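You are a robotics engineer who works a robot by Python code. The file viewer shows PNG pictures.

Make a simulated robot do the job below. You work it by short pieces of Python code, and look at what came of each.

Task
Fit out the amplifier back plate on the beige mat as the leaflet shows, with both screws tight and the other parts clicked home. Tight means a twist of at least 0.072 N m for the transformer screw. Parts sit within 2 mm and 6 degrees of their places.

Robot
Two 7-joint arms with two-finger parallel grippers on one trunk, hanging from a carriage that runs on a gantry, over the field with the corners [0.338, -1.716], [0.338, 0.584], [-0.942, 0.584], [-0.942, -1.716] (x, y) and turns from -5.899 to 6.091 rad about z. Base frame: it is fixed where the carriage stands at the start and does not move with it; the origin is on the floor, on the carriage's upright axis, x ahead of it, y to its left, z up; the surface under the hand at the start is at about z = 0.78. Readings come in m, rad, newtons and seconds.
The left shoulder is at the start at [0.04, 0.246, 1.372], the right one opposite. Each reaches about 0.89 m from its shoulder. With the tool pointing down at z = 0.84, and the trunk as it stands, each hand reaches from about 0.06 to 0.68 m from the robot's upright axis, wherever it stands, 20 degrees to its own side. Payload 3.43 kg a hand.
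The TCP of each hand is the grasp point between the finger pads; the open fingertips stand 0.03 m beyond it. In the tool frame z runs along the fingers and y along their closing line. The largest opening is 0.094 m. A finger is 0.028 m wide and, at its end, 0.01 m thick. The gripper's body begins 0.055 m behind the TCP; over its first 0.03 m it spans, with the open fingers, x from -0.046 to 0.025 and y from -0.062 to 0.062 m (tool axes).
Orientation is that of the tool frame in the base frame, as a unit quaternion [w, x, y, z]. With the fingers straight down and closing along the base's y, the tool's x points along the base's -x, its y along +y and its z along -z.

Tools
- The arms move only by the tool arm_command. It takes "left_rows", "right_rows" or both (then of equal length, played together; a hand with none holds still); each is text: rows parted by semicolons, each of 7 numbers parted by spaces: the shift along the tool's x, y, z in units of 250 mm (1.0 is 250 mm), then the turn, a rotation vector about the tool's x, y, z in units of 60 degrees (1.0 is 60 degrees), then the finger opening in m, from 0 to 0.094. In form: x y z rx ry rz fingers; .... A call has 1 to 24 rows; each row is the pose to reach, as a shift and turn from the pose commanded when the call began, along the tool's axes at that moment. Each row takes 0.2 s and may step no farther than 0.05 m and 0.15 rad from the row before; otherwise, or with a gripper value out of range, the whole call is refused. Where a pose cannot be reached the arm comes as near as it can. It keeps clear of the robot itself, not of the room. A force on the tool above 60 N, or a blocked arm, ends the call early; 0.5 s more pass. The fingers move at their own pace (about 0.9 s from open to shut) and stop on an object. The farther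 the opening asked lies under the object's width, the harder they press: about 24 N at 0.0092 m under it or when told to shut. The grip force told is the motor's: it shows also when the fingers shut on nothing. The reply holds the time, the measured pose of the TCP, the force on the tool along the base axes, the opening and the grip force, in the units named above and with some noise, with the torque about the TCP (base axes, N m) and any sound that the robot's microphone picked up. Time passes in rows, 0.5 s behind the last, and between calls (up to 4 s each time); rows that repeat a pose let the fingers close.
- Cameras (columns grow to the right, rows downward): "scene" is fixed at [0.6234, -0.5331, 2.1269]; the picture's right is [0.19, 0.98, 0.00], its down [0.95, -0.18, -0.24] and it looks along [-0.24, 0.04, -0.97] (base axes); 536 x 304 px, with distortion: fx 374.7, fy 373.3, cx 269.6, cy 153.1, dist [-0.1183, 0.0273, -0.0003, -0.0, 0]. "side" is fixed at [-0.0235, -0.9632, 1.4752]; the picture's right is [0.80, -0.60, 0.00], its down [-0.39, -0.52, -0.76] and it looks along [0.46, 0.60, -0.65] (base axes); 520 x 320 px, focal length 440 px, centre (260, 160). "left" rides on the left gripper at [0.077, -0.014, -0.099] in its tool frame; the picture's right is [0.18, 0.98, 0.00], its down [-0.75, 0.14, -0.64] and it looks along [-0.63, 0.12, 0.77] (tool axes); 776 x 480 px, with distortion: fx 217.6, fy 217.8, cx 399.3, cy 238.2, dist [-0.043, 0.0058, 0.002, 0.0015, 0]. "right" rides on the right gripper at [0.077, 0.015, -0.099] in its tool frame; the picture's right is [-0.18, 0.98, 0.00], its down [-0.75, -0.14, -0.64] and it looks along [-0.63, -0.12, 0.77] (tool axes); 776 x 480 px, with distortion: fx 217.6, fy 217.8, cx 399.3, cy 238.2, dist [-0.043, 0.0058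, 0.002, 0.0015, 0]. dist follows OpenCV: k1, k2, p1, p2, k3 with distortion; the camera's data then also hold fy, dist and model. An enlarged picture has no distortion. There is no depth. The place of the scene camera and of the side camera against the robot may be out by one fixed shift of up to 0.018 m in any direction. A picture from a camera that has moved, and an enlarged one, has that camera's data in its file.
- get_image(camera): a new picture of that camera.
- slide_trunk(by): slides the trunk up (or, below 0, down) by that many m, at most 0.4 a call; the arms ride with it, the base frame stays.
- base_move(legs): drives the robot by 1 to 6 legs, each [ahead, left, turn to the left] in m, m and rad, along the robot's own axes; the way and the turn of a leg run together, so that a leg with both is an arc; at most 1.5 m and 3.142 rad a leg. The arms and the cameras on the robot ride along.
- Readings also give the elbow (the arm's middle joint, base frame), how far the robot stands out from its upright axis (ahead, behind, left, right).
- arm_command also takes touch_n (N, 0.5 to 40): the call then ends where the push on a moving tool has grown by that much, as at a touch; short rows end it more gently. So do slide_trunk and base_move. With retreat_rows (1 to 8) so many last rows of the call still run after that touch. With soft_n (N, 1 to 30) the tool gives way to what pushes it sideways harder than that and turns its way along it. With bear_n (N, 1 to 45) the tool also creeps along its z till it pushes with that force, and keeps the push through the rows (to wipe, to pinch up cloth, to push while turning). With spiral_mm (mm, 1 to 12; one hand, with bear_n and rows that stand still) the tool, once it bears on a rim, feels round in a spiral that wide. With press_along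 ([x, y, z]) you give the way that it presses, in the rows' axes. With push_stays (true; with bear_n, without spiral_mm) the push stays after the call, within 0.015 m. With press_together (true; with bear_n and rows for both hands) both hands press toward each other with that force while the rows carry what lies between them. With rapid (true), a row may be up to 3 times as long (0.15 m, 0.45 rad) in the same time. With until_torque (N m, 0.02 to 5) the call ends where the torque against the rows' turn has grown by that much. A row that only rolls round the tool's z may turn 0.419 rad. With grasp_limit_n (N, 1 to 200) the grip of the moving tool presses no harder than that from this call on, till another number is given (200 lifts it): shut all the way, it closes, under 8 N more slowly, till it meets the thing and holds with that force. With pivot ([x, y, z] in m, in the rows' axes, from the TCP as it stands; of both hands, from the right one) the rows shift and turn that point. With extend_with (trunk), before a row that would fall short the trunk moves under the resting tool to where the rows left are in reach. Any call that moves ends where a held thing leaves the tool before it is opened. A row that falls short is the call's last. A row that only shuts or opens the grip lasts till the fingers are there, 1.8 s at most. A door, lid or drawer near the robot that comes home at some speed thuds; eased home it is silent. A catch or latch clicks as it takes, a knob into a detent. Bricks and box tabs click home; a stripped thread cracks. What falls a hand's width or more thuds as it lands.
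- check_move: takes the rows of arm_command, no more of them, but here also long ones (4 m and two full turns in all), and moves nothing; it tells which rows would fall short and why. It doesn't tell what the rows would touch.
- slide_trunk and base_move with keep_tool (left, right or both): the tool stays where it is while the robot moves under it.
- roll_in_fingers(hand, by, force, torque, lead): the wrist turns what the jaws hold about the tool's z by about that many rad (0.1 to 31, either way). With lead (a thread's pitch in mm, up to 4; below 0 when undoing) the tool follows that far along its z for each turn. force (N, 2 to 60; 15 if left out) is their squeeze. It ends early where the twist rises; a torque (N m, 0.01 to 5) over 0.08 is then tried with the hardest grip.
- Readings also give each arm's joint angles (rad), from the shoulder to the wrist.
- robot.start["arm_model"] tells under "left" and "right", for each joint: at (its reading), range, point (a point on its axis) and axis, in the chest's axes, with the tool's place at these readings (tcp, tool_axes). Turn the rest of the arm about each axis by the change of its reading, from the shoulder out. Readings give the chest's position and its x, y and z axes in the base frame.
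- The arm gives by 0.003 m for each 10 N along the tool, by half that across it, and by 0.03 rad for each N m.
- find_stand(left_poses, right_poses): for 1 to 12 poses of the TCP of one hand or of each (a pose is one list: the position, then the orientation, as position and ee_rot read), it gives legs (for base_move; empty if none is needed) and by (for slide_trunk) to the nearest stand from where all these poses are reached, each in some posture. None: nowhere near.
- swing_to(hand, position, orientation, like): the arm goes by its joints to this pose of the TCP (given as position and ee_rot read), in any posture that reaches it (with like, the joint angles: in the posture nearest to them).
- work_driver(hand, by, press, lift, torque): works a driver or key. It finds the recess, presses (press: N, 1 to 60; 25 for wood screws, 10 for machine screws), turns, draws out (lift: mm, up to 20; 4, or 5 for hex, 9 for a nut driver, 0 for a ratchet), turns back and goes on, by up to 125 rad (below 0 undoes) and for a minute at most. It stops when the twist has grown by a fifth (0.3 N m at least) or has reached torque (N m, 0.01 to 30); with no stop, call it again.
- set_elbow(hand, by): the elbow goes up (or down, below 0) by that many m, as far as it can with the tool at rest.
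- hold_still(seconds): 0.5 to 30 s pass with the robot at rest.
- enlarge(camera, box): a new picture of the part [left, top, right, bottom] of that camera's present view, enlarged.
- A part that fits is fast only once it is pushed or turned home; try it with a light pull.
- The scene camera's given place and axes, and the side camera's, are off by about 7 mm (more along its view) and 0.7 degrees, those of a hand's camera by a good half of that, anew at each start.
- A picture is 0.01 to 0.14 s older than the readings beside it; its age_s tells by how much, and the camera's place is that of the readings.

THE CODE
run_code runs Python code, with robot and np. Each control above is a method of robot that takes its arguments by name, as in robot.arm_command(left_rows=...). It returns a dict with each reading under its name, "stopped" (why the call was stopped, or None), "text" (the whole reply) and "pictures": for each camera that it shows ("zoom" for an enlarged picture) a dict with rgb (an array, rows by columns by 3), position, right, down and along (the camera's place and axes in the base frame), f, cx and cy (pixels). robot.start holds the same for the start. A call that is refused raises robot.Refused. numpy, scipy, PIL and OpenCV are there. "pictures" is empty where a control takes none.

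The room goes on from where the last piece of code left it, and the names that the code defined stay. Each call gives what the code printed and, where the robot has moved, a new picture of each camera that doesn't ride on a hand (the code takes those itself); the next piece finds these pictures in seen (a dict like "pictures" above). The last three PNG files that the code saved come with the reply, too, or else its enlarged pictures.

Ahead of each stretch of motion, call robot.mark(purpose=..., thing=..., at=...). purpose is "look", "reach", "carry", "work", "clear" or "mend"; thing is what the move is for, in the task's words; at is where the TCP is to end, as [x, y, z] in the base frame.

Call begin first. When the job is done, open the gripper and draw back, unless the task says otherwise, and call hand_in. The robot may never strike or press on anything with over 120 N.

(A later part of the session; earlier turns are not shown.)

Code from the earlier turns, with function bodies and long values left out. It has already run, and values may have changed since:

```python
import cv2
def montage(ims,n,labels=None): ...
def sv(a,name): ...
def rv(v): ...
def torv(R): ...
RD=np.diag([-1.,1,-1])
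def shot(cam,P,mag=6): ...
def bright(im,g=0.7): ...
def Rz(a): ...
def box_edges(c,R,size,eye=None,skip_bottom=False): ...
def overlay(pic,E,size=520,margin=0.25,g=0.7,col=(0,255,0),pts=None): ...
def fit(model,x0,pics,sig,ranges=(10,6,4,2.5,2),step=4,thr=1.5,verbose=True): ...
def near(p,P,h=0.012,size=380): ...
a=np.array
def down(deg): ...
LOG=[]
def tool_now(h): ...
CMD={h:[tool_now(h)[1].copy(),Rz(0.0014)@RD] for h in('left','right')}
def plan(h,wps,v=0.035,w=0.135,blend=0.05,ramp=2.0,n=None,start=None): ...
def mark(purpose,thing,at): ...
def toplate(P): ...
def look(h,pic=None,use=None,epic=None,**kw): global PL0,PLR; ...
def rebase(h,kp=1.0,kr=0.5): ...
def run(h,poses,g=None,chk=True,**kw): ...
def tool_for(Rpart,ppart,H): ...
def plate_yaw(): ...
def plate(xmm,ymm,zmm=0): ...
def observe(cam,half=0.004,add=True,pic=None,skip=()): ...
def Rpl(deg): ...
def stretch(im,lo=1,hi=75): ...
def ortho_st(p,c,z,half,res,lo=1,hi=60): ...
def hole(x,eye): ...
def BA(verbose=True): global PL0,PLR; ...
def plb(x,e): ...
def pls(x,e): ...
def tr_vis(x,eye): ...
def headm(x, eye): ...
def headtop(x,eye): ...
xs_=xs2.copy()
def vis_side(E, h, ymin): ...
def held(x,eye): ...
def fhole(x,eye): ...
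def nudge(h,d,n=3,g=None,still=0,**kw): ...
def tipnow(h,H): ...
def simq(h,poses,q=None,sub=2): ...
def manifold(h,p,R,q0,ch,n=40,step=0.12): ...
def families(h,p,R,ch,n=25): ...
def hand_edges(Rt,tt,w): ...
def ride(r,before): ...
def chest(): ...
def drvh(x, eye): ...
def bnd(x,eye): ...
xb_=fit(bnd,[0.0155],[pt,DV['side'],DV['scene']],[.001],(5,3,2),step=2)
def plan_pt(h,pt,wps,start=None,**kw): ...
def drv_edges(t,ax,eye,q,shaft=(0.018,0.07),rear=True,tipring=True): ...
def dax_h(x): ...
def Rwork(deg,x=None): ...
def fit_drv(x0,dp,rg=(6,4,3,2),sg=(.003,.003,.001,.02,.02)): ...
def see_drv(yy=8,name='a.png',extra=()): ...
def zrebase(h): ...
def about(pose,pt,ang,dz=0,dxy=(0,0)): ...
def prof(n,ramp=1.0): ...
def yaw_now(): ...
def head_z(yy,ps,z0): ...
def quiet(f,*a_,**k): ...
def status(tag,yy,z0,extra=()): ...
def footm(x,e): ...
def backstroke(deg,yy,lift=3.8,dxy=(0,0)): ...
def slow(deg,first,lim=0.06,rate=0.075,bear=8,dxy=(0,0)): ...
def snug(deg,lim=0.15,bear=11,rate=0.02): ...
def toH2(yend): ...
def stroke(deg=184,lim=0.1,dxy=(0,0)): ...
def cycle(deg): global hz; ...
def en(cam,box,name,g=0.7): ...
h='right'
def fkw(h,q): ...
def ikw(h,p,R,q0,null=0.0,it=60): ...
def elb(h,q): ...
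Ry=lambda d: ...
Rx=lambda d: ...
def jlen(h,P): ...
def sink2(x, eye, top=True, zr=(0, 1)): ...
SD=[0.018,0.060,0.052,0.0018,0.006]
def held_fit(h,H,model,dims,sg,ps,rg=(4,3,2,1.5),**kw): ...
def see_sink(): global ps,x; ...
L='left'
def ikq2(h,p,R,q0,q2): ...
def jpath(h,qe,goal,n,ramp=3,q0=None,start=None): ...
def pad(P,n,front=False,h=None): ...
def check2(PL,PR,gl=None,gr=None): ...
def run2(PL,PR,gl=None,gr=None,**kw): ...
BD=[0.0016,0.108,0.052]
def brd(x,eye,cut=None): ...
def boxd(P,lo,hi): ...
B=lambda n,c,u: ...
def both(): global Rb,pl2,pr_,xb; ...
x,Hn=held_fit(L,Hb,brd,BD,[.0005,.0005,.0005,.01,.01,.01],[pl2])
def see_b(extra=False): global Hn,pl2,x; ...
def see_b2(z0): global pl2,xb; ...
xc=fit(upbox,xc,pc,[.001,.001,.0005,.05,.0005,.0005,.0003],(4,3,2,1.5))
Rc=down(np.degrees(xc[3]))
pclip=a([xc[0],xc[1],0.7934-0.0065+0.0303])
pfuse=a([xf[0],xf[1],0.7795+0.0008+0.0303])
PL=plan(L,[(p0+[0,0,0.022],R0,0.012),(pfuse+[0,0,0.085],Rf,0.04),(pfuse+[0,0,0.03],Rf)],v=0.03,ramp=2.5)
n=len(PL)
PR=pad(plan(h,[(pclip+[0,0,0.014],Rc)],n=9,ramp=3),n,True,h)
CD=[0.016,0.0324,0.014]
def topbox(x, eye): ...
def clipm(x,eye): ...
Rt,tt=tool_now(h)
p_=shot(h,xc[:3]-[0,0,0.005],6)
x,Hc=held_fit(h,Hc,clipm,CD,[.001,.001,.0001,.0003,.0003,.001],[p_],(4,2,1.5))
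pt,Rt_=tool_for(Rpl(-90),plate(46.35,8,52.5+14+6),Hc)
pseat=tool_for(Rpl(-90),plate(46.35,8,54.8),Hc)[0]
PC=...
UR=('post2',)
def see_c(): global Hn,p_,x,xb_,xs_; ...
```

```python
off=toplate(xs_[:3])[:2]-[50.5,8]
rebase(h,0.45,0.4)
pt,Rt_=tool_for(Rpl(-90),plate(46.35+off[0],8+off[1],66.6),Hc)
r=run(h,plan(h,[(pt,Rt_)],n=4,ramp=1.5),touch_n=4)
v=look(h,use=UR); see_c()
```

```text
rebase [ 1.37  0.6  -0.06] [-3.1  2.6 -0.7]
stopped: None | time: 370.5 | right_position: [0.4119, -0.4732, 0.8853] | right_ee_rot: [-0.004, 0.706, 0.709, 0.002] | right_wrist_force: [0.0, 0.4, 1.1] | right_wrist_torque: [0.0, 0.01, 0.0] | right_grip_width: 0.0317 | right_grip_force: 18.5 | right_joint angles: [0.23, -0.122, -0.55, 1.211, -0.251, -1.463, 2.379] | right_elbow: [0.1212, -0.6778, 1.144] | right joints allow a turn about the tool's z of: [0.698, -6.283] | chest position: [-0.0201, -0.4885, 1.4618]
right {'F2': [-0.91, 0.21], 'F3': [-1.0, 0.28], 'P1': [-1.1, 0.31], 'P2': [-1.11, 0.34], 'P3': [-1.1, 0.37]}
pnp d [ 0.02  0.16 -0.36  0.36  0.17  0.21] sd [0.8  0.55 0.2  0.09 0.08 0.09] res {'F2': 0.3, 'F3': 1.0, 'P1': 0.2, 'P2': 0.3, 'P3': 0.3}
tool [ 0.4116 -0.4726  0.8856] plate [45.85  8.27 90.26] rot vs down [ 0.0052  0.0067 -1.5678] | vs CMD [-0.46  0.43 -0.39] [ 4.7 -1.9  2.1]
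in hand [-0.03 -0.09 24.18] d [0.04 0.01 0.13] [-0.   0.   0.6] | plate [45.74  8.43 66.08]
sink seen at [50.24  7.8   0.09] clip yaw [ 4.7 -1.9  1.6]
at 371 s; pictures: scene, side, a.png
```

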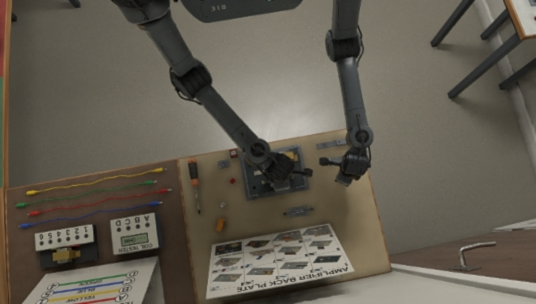

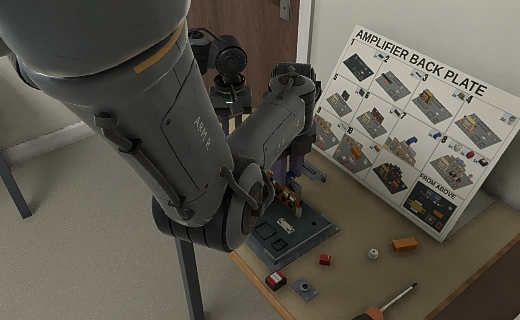

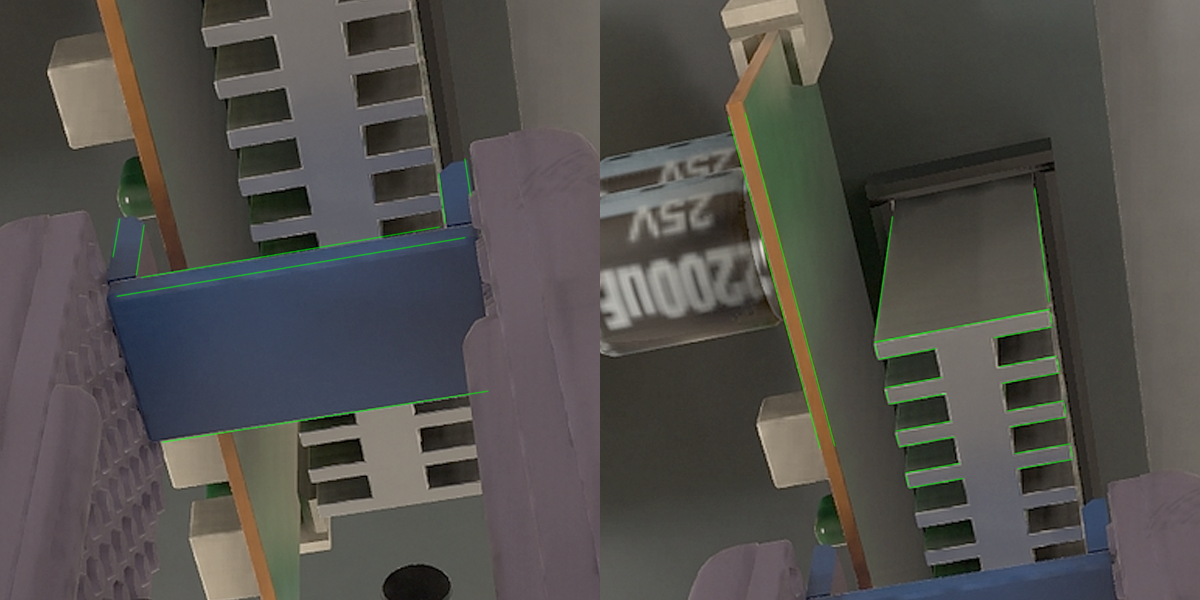

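```python
mark('work','blue clip: press home',pseat)
r=nudge(h,[0.1,-0.3,-16.5],n=8,touch_n=17)
v=look(h,use=UR); see_c()
```

```text
stopped: None | time: 372.3 | right_position: [0.4115, -0.4728, 0.875] | right_ee_rot: [-0.005, 0.706, 0.708, 0.0] | right_wrist_force: [-3.7, -0.5, 11.8] | right_wrist_torque: [-0.03, 0.21, -0.03] | right_grip_width: 0.0317 | right_grip_force: 18.8 | right_joint angles: [0.243, -0.124, -0.559, 1.161, -0.239, -1.429, 2.374] | right_elbow: [0.1266, -0.6742, 1.1446] | right joints allow a turn about the tool's z of: [0.524, -6.283] | chest position: [-0.0206, -0.4885, 1.4634]
right {'F2': [-1.77, -0.21], 'P1': [-2.27, -0.51], 'P2': [-2.44, -0.53], 'P3': [-2.48, -0.3]}
pnp d [-0.37 -1.43  1.25  1.29  0.24 -0.34] sd [0.83 0.6  0.23 0.09 0.08 0.09] res {'F2': 0.9, 'P1': 0.4, 'P2': 0.6, 'P3': 0.6}
tool [ 0.4121 -0.4727  0.8738] plate [46.32  8.13 78.51] rot vs down [-0.0011  0.0082 -1.5683] | vs CMD [-0.1   0.59  4.36] [1.7 3.  1.6]
in hand [-0.07 -0.09 24.21] d [0.01 0.02 0.16] [-0.   0.   0.3] | plate [46.09  8.17 54.3 ]
sink seen at [50.52  7.9   0.06] clip yaw [1.7 3.  1.3]
at 372 s; pictures: scene, side, a.png
```

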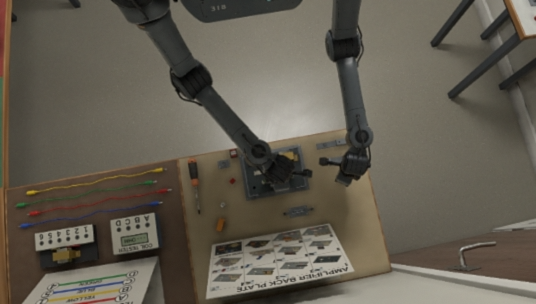

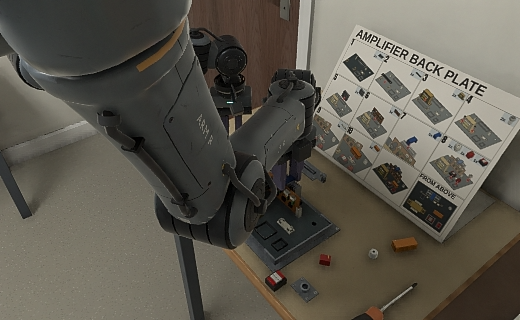

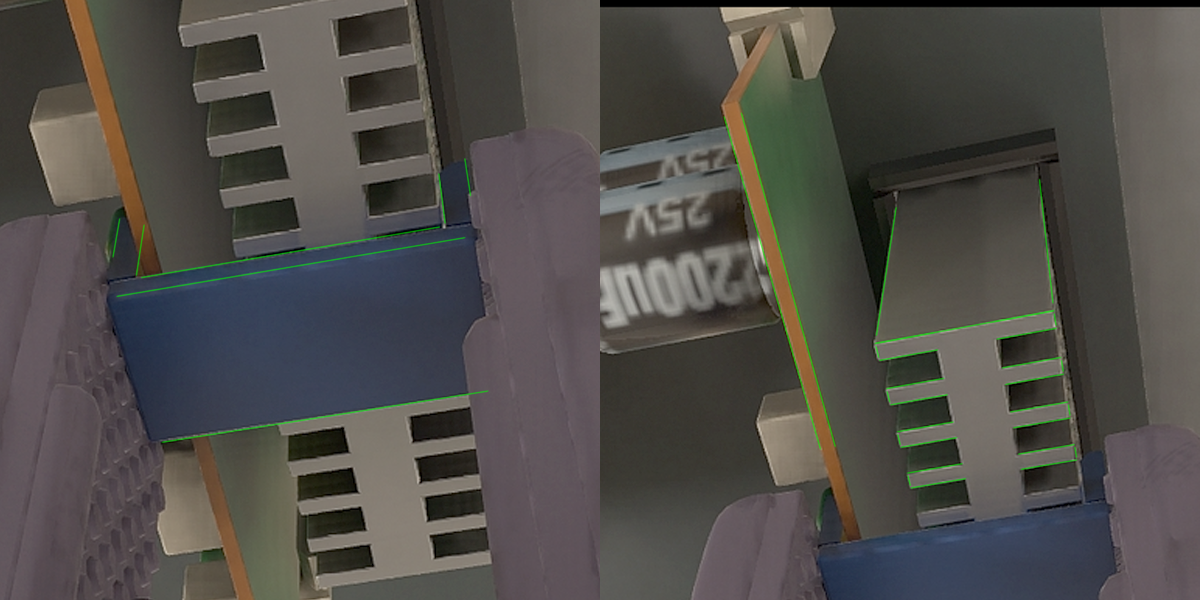

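```python
r=nudge(h,[-0.5,0,-3.5],n=4,still=1,touch_n=15,grasp_limit_n=200)
v=look(h,use=UR); see_c()
sv(near(shot('side',plate(46,8,50),6),plate(46,8,50),0.04,800),'b.png')
```

```text
stopped: None | time: 373.5 | right_position: [0.412, -0.4725, 0.8749] | right_ee_rot: [-0.004, 0.706, 0.709, -0.002] | right_wrist_force: [-3.7, -2.7, 20.4] | right_wrist_torque: [-0.08, 0.28, 0.03] | right_grip_width: 0.0316 | right_grip_force: 23.7 | right_joint angles: [0.246, -0.129, -0.557, 1.154, -0.237, -1.431, 2.37] | right_elbow: [0.1303, -0.6781, 1.1452] | right joints allow a turn about the tool's z of: [0.524, -6.283] | chest position: [-0.0202, -0.4888, 1.4633]
right {'F2': [-0.19, -0.56], 'P1': [-0.44, -0.68], 'P2': [-0.44, -0.69], 'P3': [-0.51, -0.66]}
pnp d [-0.05  0.82  0.58  0.45  0.29 -0.58] sd [0.8  0.58 0.21 0.09 0.08 0.08] res {'F2': 0.5, 'P1': 0.3, 'P2': 0.3, 'P3': 0.3}
tool [ 0.4123 -0.4725  0.8736] plate [46.6   8.32 78.26] rot vs down [-0.0042  0.0103 -1.5673] | vs CMD [0.68 0.77 7.61] [1.  6.3 2.6]
in hand [-0.24 -0.1  24.35] d [-0.16  0.01  0.3 ] [-0.   0.   0.2] | plate [46.28  8.18 53.91]
sink seen at [50.28  7.77  0.02] clip yaw [1.  6.3 2.5]
at 374 s; pictures: scene, side, a.png, b.png
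```

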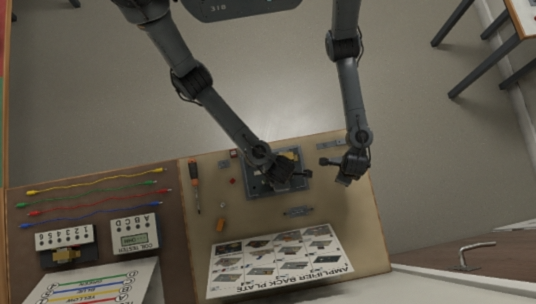

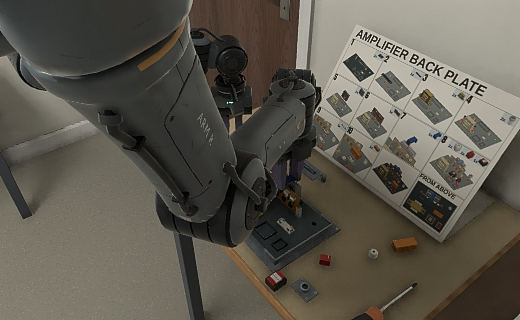

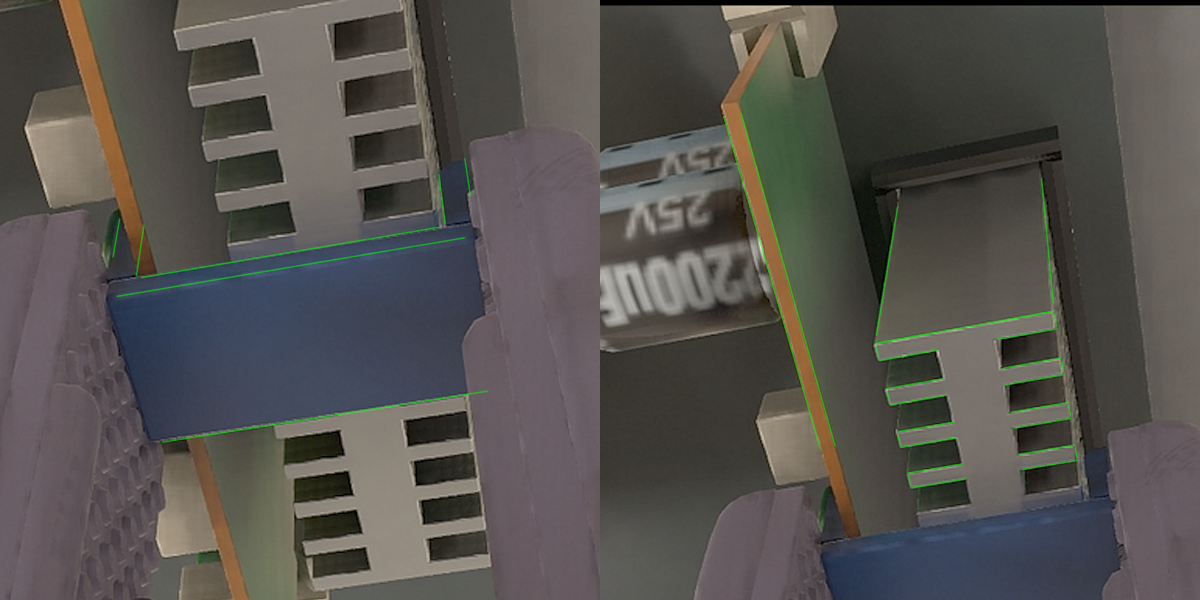

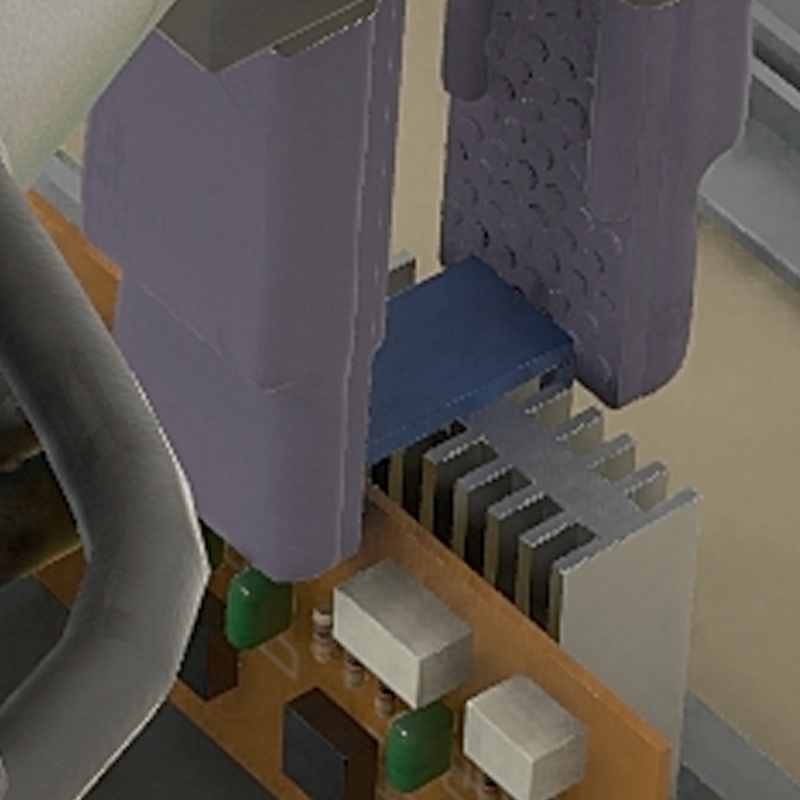

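```python
quiet(observe,'side')
psd=shot('side',plate(46,4,52),6); psd2=shot('side',plate(50,0,52),12)
E=topbox(x,psd.t)+sink2(np.r_[xs_[:6],SD],psd.t,zr=(0.9,1))
sv(overlay(psd2,E,900,0.3,0.6,pts=[plate(32,0,55),plate(62,16,55),plate(62,0,48)]),'a.png')
sv(overlay(psd2,[],900,0.3,0.6,pts=[plate(32,0,55),plate(62,16,55),plate(62,0,48)]),'b.png')
p3=shot(h,plate(46,16,52),8); sv(cv2.resize(bright(p3.rgb,0.6),None,fx=1.6,fy=1.6,interpolation=cv2.INTER_CUBIC),'c.png')
print(LOG[-1]['text'][-400:])
```

```text
.557, 1.154, -0.237, -1.431, 2.37]
right_elbow: [0.1303, -0.6781, 1.1452]
right joints allow a turn about the tool's z of: [0.524, -6.283]
trunk travel left (down, up): [-0.696, 0.085]
robot x, y, heading: [-0.0222, -0.4896, -0.007]
stands out: [0.504, 0.094, 0.32, 0.311]
chest position: [-0.0202, -0.4888, 1.4633]
chest axes: [[1.0, -0.0019, 0.0004], [0.0019, 1.0, -0.0005], [-0.0004, 0.0005, 1.0]]
at 374 s; pictures: a.png, b.png, c.png
```

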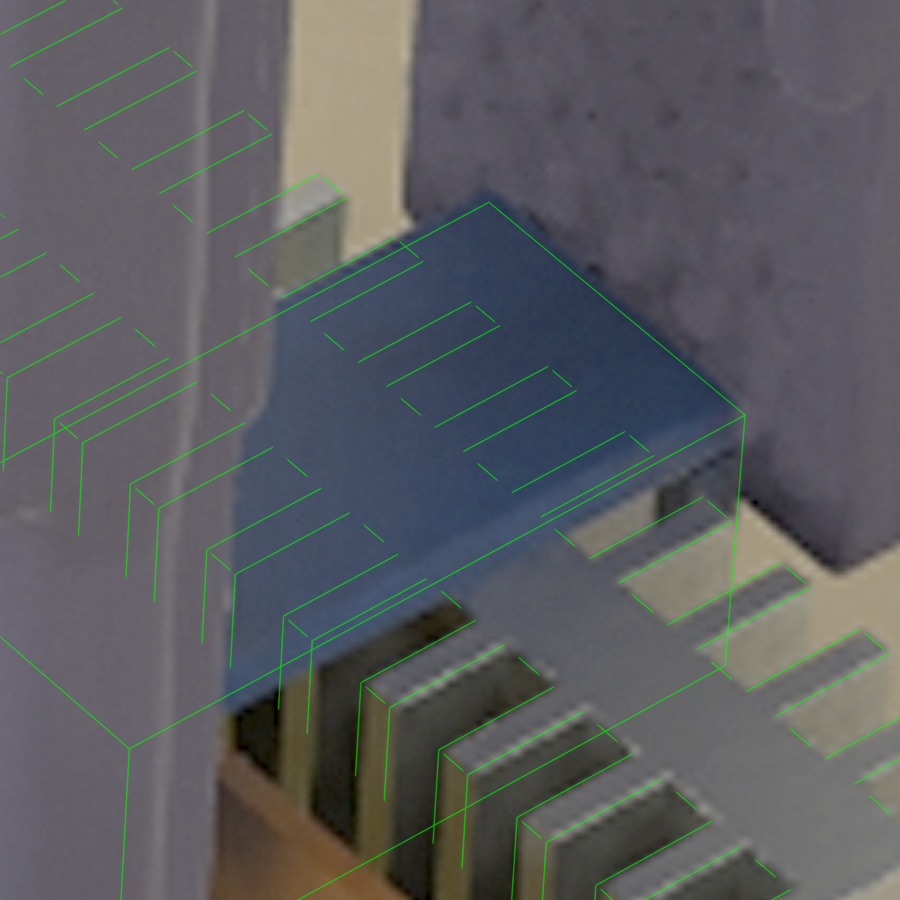

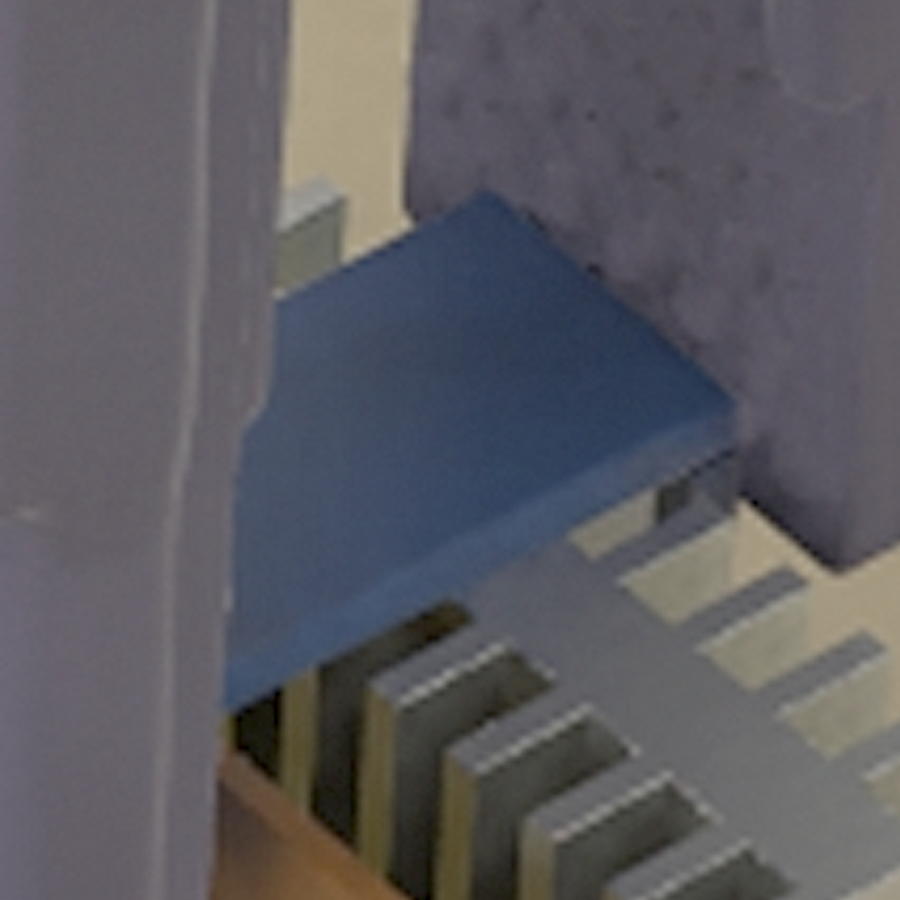

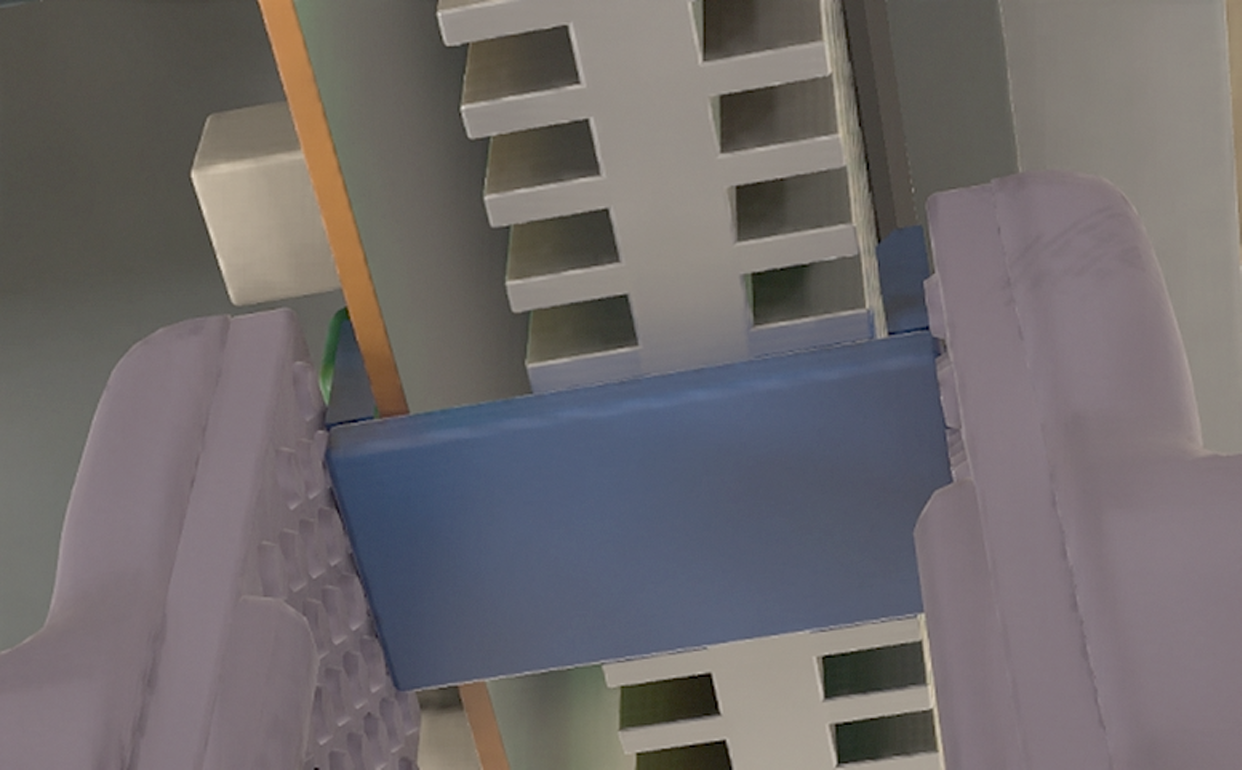

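```python
mark('work','blue clip: light pull',pseat)
r=nudge(h,[0.5,0.3,9.6],n=5,still=2)
v=look(h,use=UR); see_c()
```

```text
stopped: None | time: 375.0 | right_position: [0.4119, -0.4728, 0.8755] | right_ee_rot: [-0.004, 0.706, 0.708, 0.0] | right_wrist_force: [0.1, 0.2, 0.1] | right_mean force: [-0.15, -0.46, 0.18] | right_wrist_torque: [-0.03, 0.01, -0.02] | right_grip_width: 0.0316 | right_grip_force: 23.8 | right_joint angles: [0.241, -0.126, -0.555, 1.171, -0.236, -1.44, 2.367] | right_elbow: [0.1252, -0.6739, 1.142] | right joints allow a turn about the tool's z of: [0.698, -6.283] | chest position: [-0.0205, -0.4884, 1.4631]
right {'F1': [1.89, 3.56], 'F2': [-0.32, 0.24], 'F3': [-0.44, 0.16], 'P1': [-0.5, 0.1], 'P2': [-0.48, 0.1], 'P3': [-0.46, 0.03]}
pnp d [-7.67  3.96  0.75  0.8   0.74  1.25] sd [2.58 0.99 0.21 0.14 0.24 0.22] res {'F1': 8.5, 'F2': 0.8, 'F3': 2.2, 'P1': 0.4, 'P2': 1.6, 'P3': 3.5}
tool [ 0.4125 -0.4718  0.8773] plate [46.72  9.01 81.97] rot vs down [-0.0096  0.0033 -1.568 ] | vs CMD [0.31 1.16 1.72] [-6.9  5.3  1.9]
in hand [ 0.04 -0.1  23.93] d [ 0.12  0.01 -0.12] [-0.  -0.   0.4] | plate [46.43  8.95 58.04]
sink seen at [50.37  8.21  0.23] clip yaw [-6.9  5.3  1.5]
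at 375 s; pictures: scene, side, a.png
```

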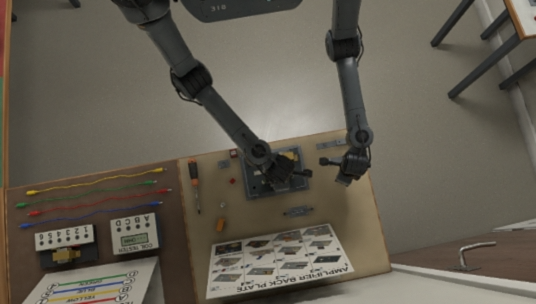

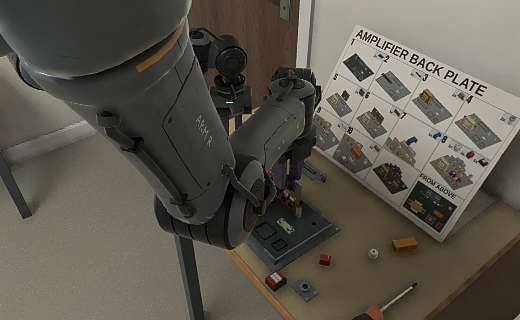

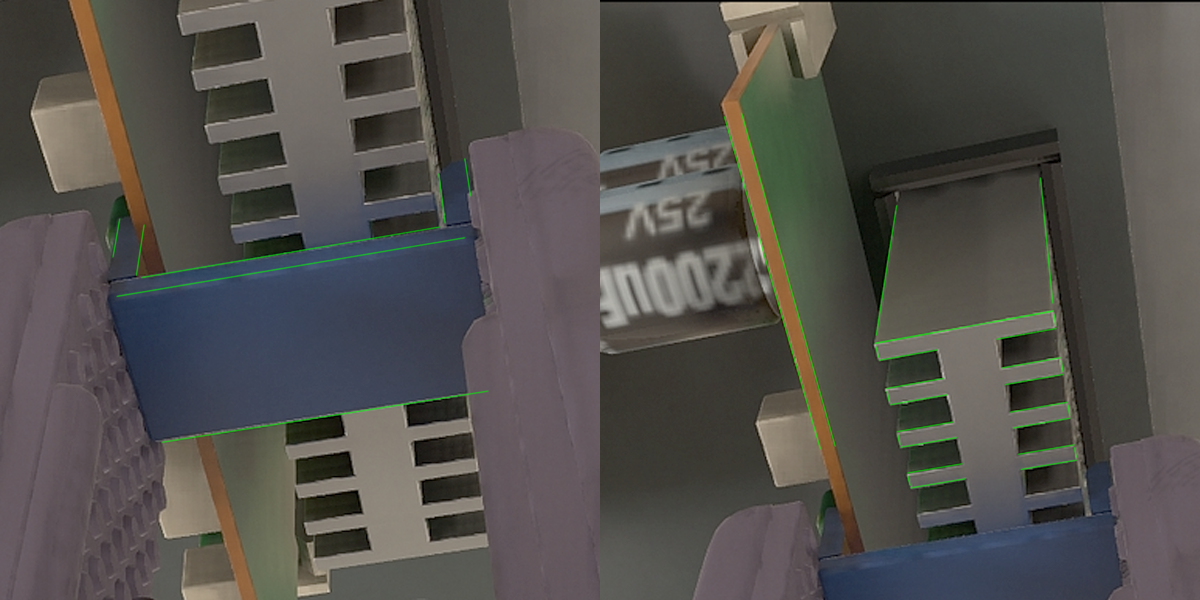

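```python
v=look(h,use=UR,skip=('F1',)); see_c()
z=robot.enlarge(camera='side',box=[418,184,462,212])['pictures']['zoom']['rgb']; sv(cv2.resize(bright(z,0.7),None,fx=2.4,fy=2.4,interpolation=cv2.INTER_CUBIC),'b.png'); zz=z
z=robot.enlarge(camera='side',box=[392,158,428,184])['pictures']['zoom']['rgb']; sv(cv2.resize(bright(z,0.7),None,fx=2,fy=2,interpolation=cv2.INTER_CUBIC),'c.png')
```

```text
right {'F2': [-0.32, 0.24], 'F3': [-0.44, 0.16], 'P1': [-0.5, 0.1], 'P2': [-0.48, 0.1], 'P3': [-0.46, 0.03]}
pnp d [ 0.63  1.16  0.68  0.45 -0.02  0.53] sd [0.86 0.6  0.2  0.09 0.08 0.09] res {'F2': 0.6, 'F3': 1.1, 'P1': 0.3, 'P2': 0.2, 'P3': 0.3}
tool [ 0.4121 -0.4726  0.8766] plate [46.37  8.25 81.25] rot vs down [-0.0009  0.0076 -1.5681] | vs CMD [-0.05  0.4   1.  ] [1.4 2.5 1.8]
in hand [ 0.06 -0.1  23.9 ] d [ 0.13  0.   -0.15] [-0.  -0.   0.3] | plate [46.14  8.41 57.35]
sink seen at [50.19  7.87  0.05] clip yaw [1.4 2.5 1.5]
at 375 s; pictures: a.png, b.png, c.png
```

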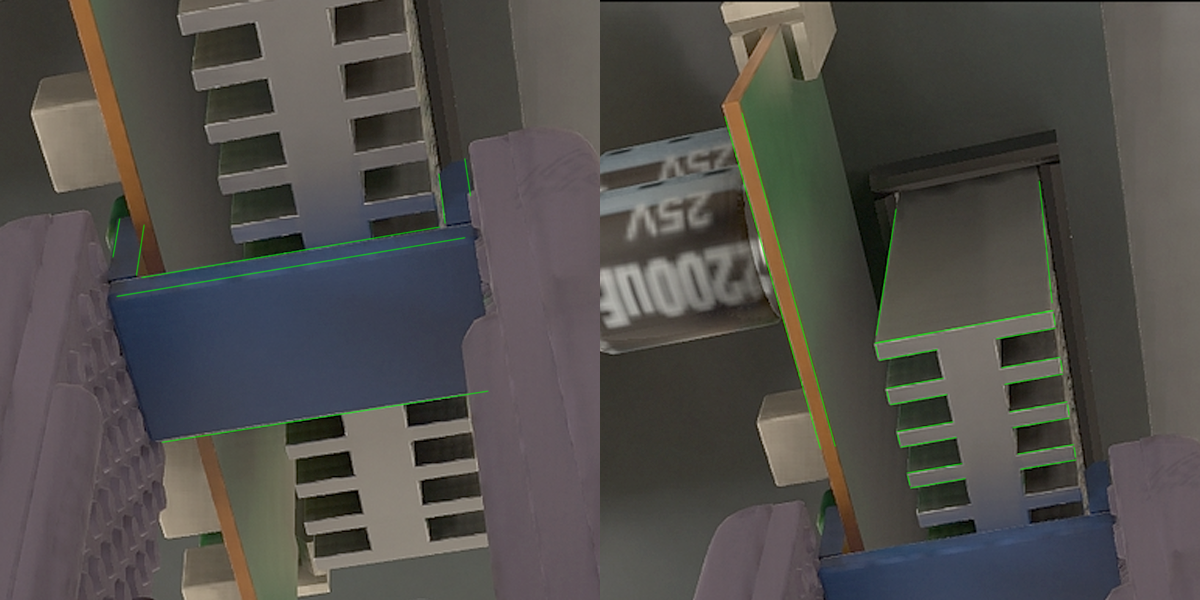

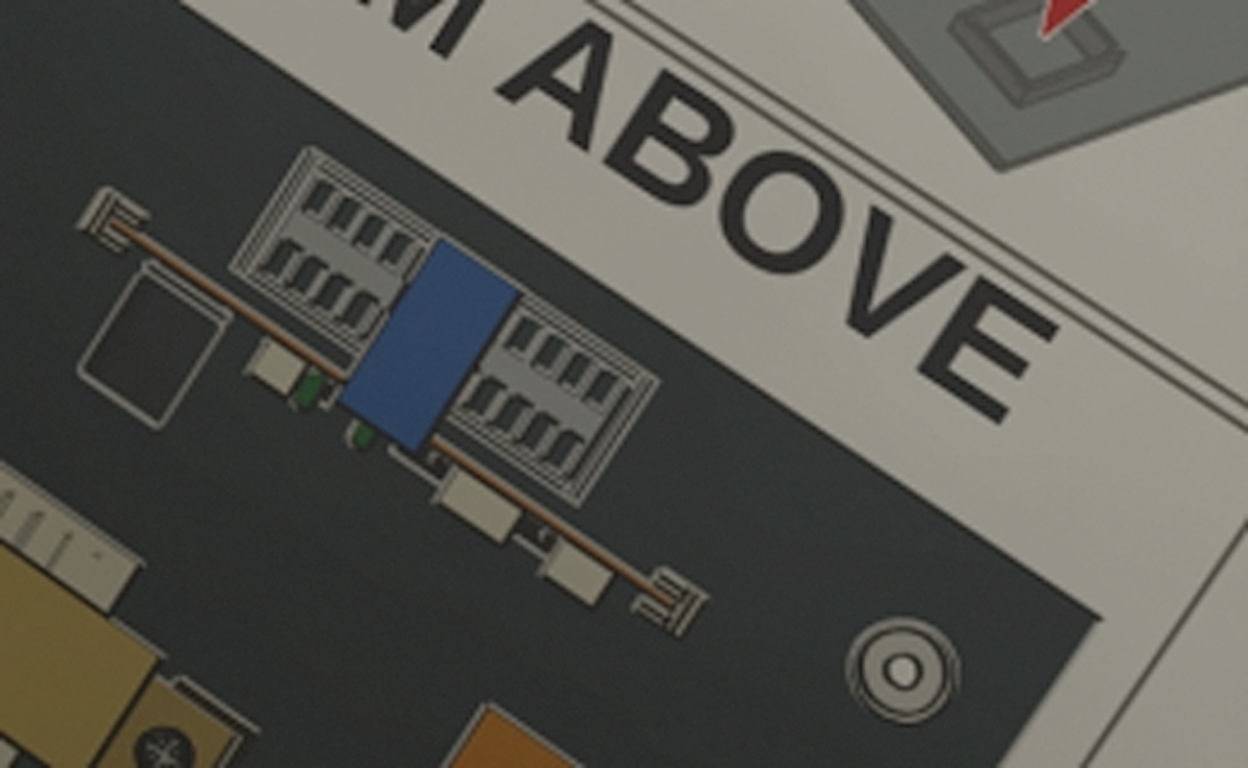

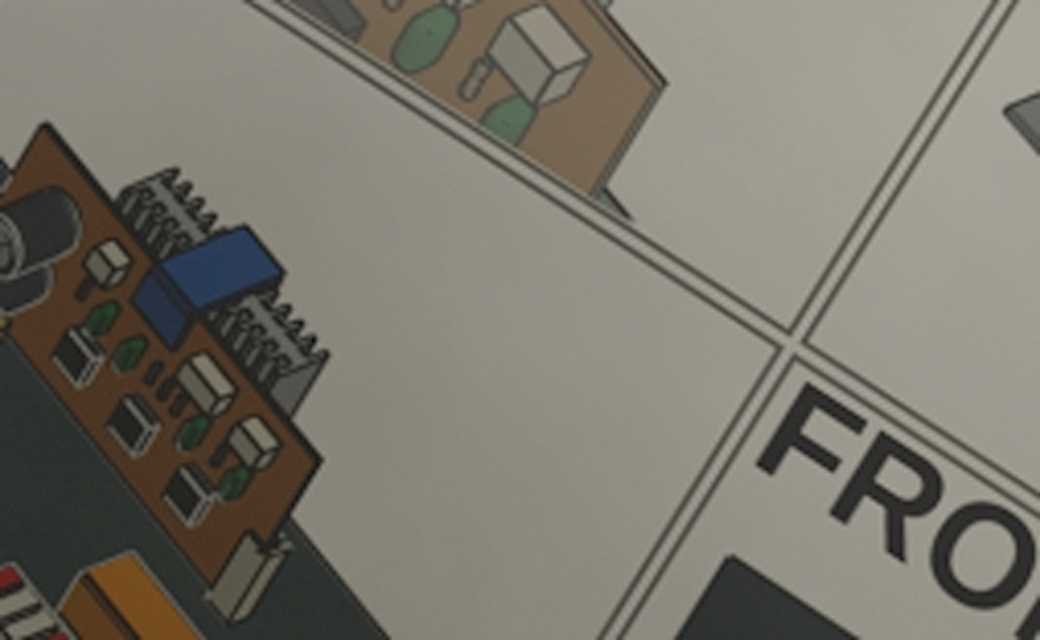

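```python
psd=shot('side',plate(40,-20,45),6)
pr1=shot(h,plate(36,45,50),5); pr2=shot(h,plate(40,-25,50),6)
def m(x,e):
    R=rv(x[3:6]); f=lambda n,c,u: a(x[:3])+R@a([n,c,u])/1000
    if e[2]>1.2: return [(f(.8,-12,26),f(.8,-54,26)),(f(.8,-54,26),f(.8,-54,2))]
    return [(f(s,54,26),f(s,12,26)) for s in(-.8,.8)]+[(f(s,-54,26),f(s,-20,26)) for s in(-.8,.8)]+[(f(-.8,54,26),f(-.8,54,2))]
xb=fit(m,np.r_[plate(33.8,7.9,26.2),torv(Rpl(0))],[psd,pr1,pr2],[.0003,.0003,.002,.01,.01,.003],(4,3,2,1.5),verbose=False)
print([np.round(toplate(xb[:3]+rv(xb[3:6])@[0,s_*0.054,0.026]),2) for s_ in(-1,0,1)],torv(rv(xb[3:6])@Rpl(0).T))
def sm2(x,e):
    f=lambda *q: a(x[:3])+rv(x[3:6])@a(q)/1000; E=[]
    for i in (range(0,4) if e[2]>1.2 else range(9,13)):
        y=(i-6)*58.2/12
        for s in(-1,1): E+=[(f(s*9,y-.6,52),f(s*9,y+.6,52))]+[(f(s*9,y+s2*.9,52),f(s*3,y+s2*.9,52)) for s2 in(-1,1)]
    return E
y_=fit(sm2,np.r_[plate(50.3,7.9,0),torv(Rpl(0))],[psd,pr1],[.0005,.0005,.001,.001,.001,.003],(3,2,1.5),verbose=False); print('sink',toplate(y_[:3]))
xb=np.r_[xb,BD]
sv(overlay(psd,brd(xb,psd.t)+sm2(y_,psd.t),900,0.05,pts=[plate(34,10,54),plate(34,-50,0),plate(60,-25,54)]),'a.png')
```

```text
[array([ 33.59, -46.18,  52.37]), array([33.72,  7.82, 52.26]), array([33.86, 61.82, 52.14])] [-0.0022 -0.0027 -0.0025]
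sink [50.2432  7.8409  0.0785]
at 375 s; pictures: a.png
```

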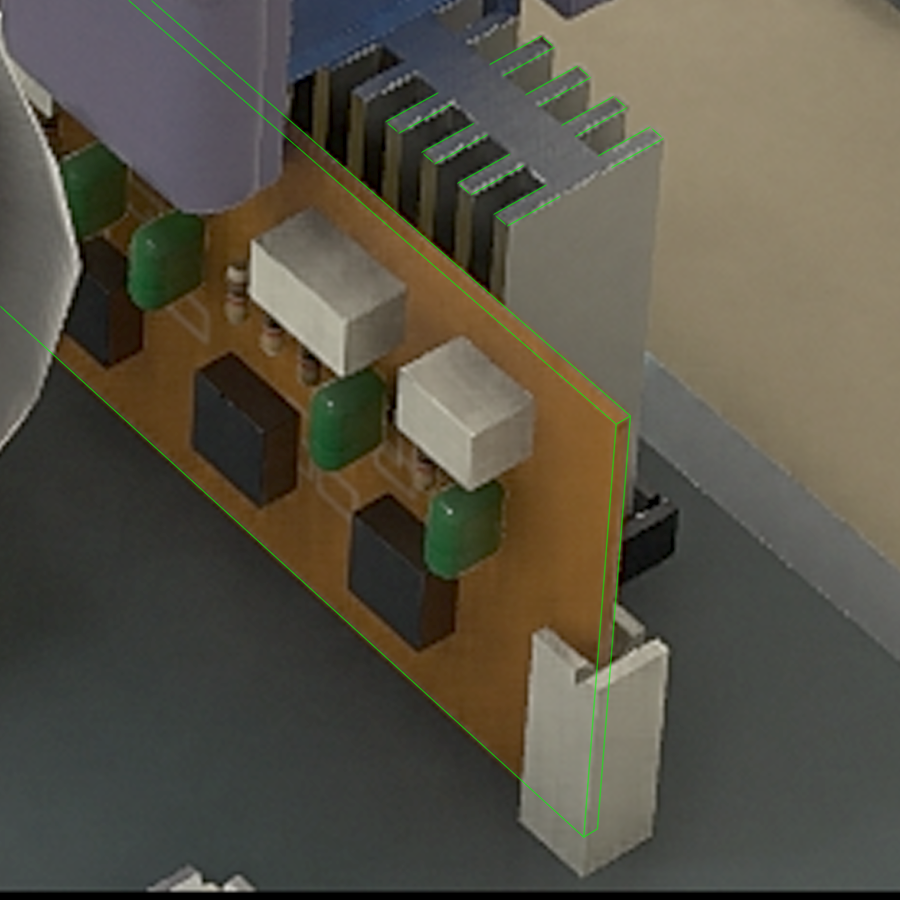

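```python
mark('mend','blue clip: lift clear and press again',pseat)
r=nudge(h,[0,-0.3,13],n=4)
SK=('F1',)
v=look(h,use=UR,skip=SK); see_c()
```

```text
stopped: None | time: 376.3 | right_position: [0.4117, -0.4726, 0.8918] | right_ee_rot: [-0.004, 0.706, 0.708, 0.0] | right_wrist_force: [-0.6, 0.0, 0.2] | right_wrist_torque: [0.0, -0.03, -0.01] | right_grip_width: 0.0316 | right_grip_force: 23.8 | right_joint angles: [0.227, -0.126, -0.546, 1.227, -0.237, -1.484, 2.361] | right_elbow: [0.1184, -0.6783, 1.1417] | right joints allow a turn about the tool's z of: [0.873, -6.283] | chest position: [-0.0205, -0.4883, 1.4632]
right {'F2': [-0.29, 0.74], 'F3': [-0.46, 0.68], 'P1': [-0.64, 0.67], 'P2': [-0.67, 0.65], 'P3': [-0.74, 0.76]}
pnp d [-0.47 -0.02  0.49  0.53 -0.53 -0.68] sd [0.84 0.56 0.2  0.09 0.09 0.09] res {'F2': 0.1, 'F3': 1.2, 'P1': 0.1, 'P2': 0.2, 'P3': 0.3}
tool [ 0.4122 -0.473   0.8901] plate [46.45  7.85 94.77] rot vs down [ 0.0011  0.0092 -1.5681] | vs CMD [0.04 0.3  1.52] [3.7 2.3 1.8]
in hand [-0.19 -0.18 24.19] d [-0.11 -0.07  0.14] [-0.   0.   0.6] | plate [46.15  7.82 70.58]
sink seen at [50.23  7.76  0.04] clip yaw [3.7 2.3 1.2]
at 376 s; pictures: scene, side, a.png
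```

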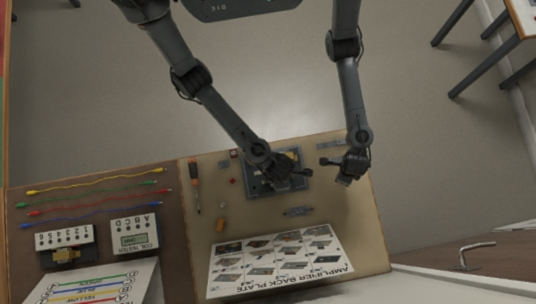

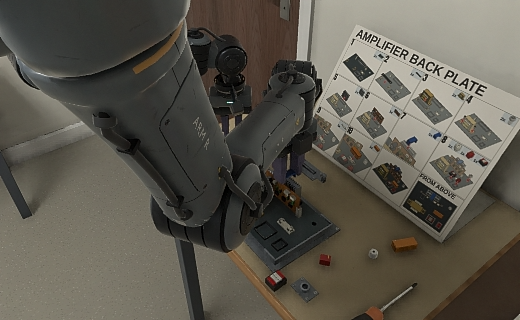

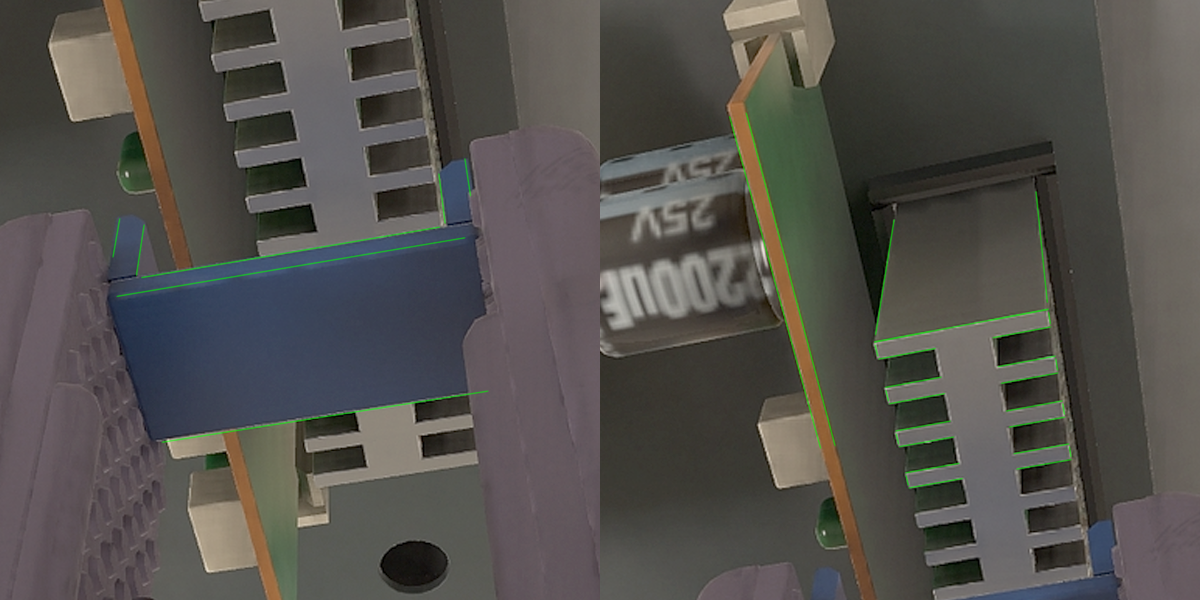

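```python
r=nudge(h,[0,0,-21.5],n=9,touch_n=22)
v=look(h,use=UR,skip=SK); see_c()
```

```text
stopped: None | time: 378.3 | right_position: [0.4138, -0.4713, 0.8748] | right_ee_rot: [-0.005, 0.705, 0.709, -0.002] | right_wrist_force: [-5.7, -2.8, 14.2] | right_wrist_torque: [-0.08, 0.27, 0.04] | right_grip_width: 0.0316 | right_grip_force: 23.8 | right_joint angles: [0.248, -0.133, -0.555, 1.15, -0.222, -1.431, 2.351] | right_elbow: [0.1302, -0.6735, 1.1478] | right joints allow a turn about the tool's z of: [0.524, -6.283] | chest position: [-0.0206, -0.4886, 1.4634]
right {'F2': [-0.69, 0.23], 'F3': [-0.48, 0.18], 'P1': [-0.65, 0.17], 'P2': [-0.71, 0.16], 'P3': [-0.73, 0.28]}
pnp d [-0.7  -1.08  0.2  -0.18 -0.48 -0.51] sd [0.87 0.58 0.2  0.08 0.08 0.09] res {'F2': 0.3, 'F3': 1.8, 'P1': 0.1, 'P2': 0.5, 'P3': 0.7}
tool [ 0.4129 -0.4721  0.8737] plate [47.19  8.71 78.37] rot vs down [-0.0046  0.011  -1.5652] | vs CMD [0.77 1.17 6.62] [1.2 7.  4.8]
in hand [-0.2  -0.3  24.25] d [-0.13 -0.2   0.2 ] [-0.   0.   0.7] | plate [46.64  8.61 54.12]
sink seen at [50.36  7.79  0.  ] clip yaw [1.2 7.  4.1]
at 378 s; pictures: scene, side, a.png
```

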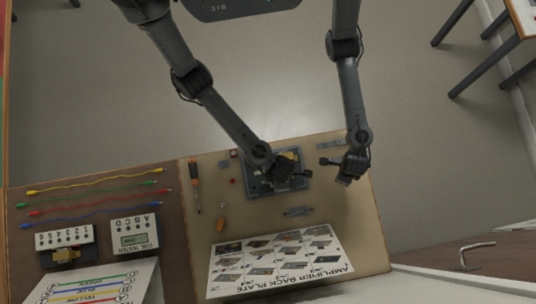

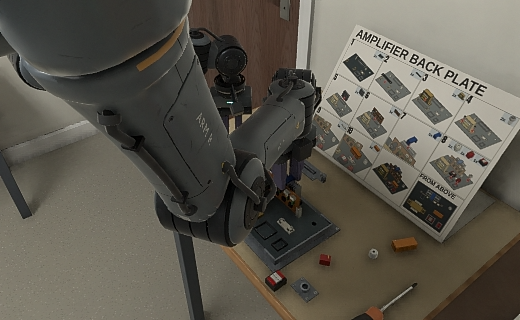

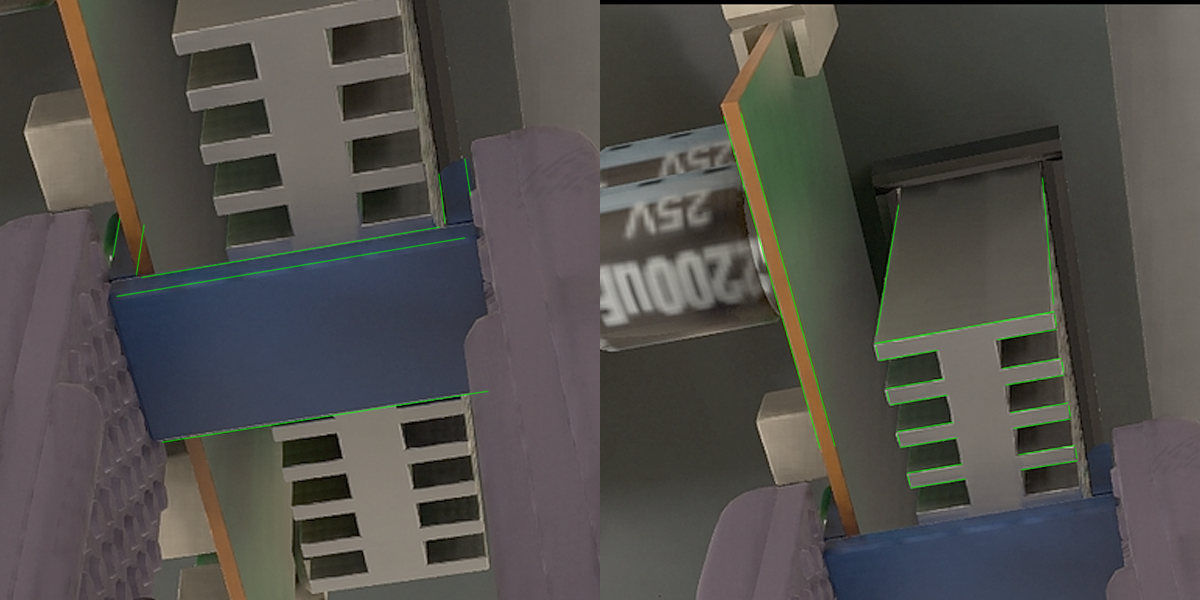

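```python
p0,R0=CMD[h]; c=p0+R0@Hc[1]; Rn=rv(a([0,0.008,0]))@R0
pn=c+[-0.0016,-0.0008,-0.0052]-Rn@Hc[1]
P=plan(h,[(pn,Rn)],n=5,ramp=1); P+=[P[-1]]*2
r=run(h,P)
v=look(h,use=UR,skip=SK); see_c()
```

```text
stopped: None | time: 379.8 | right_position: [0.4138, -0.4712, 0.8745] | right_ee_rot: [-0.005, 0.705, 0.709, 0.0] | right_wrist_force: [-6.1, -2.9, 25.8] | right_mean force: [-6.5, -2.47, 26.51] | right_wrist_torque: [-0.11, 0.24, 0.01] | right_grip_width: 0.0316 | right_grip_force: 24.2 | right_joint angles: [0.244, -0.131, -0.557, 1.154, -0.22, -1.429, 2.351] | right_elbow: [0.127, -0.6774, 1.1464] | right joints allow a turn about the tool's z of: [0.524, -6.283] | chest position: [-0.0202, -0.4885, 1.4632]
right {'F2': [-1.33, 0.1], 'F3': [-1.42, -0.32], 'P1': [-1.64, -0.46], 'P2': [-1.7, -0.51], 'P3': [-1.83, -0.42]}
pnp d [-0.2  -0.27  2.48  0.38 -0.28 -0.46] sd [0.8  0.54 0.21 0.08 0.07 0.08] res {'F2': 0.3, 'F3': 1.5, 'P1': 0.3, 'P2': 0.4, 'P3': 0.2}
tool [ 0.4129 -0.472   0.8733] plate [47.11  8.86 78.02] rot vs down [-0.002   0.0101 -1.5653] | vs CMD [ 2.1   2.12 11.47] [ 2.3 -3.2  4.6]
in hand [-0.39 -0.08 24.27] d [-0.32  0.02  0.22] [ 0.  -0.  -0.2] | plate [46.84  8.59 53.76]
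sink seen at [50.33  7.83  0.04] clip yaw [2.3 4.8 4.9]
at 380 s; pictures: scene, side, a.png
```

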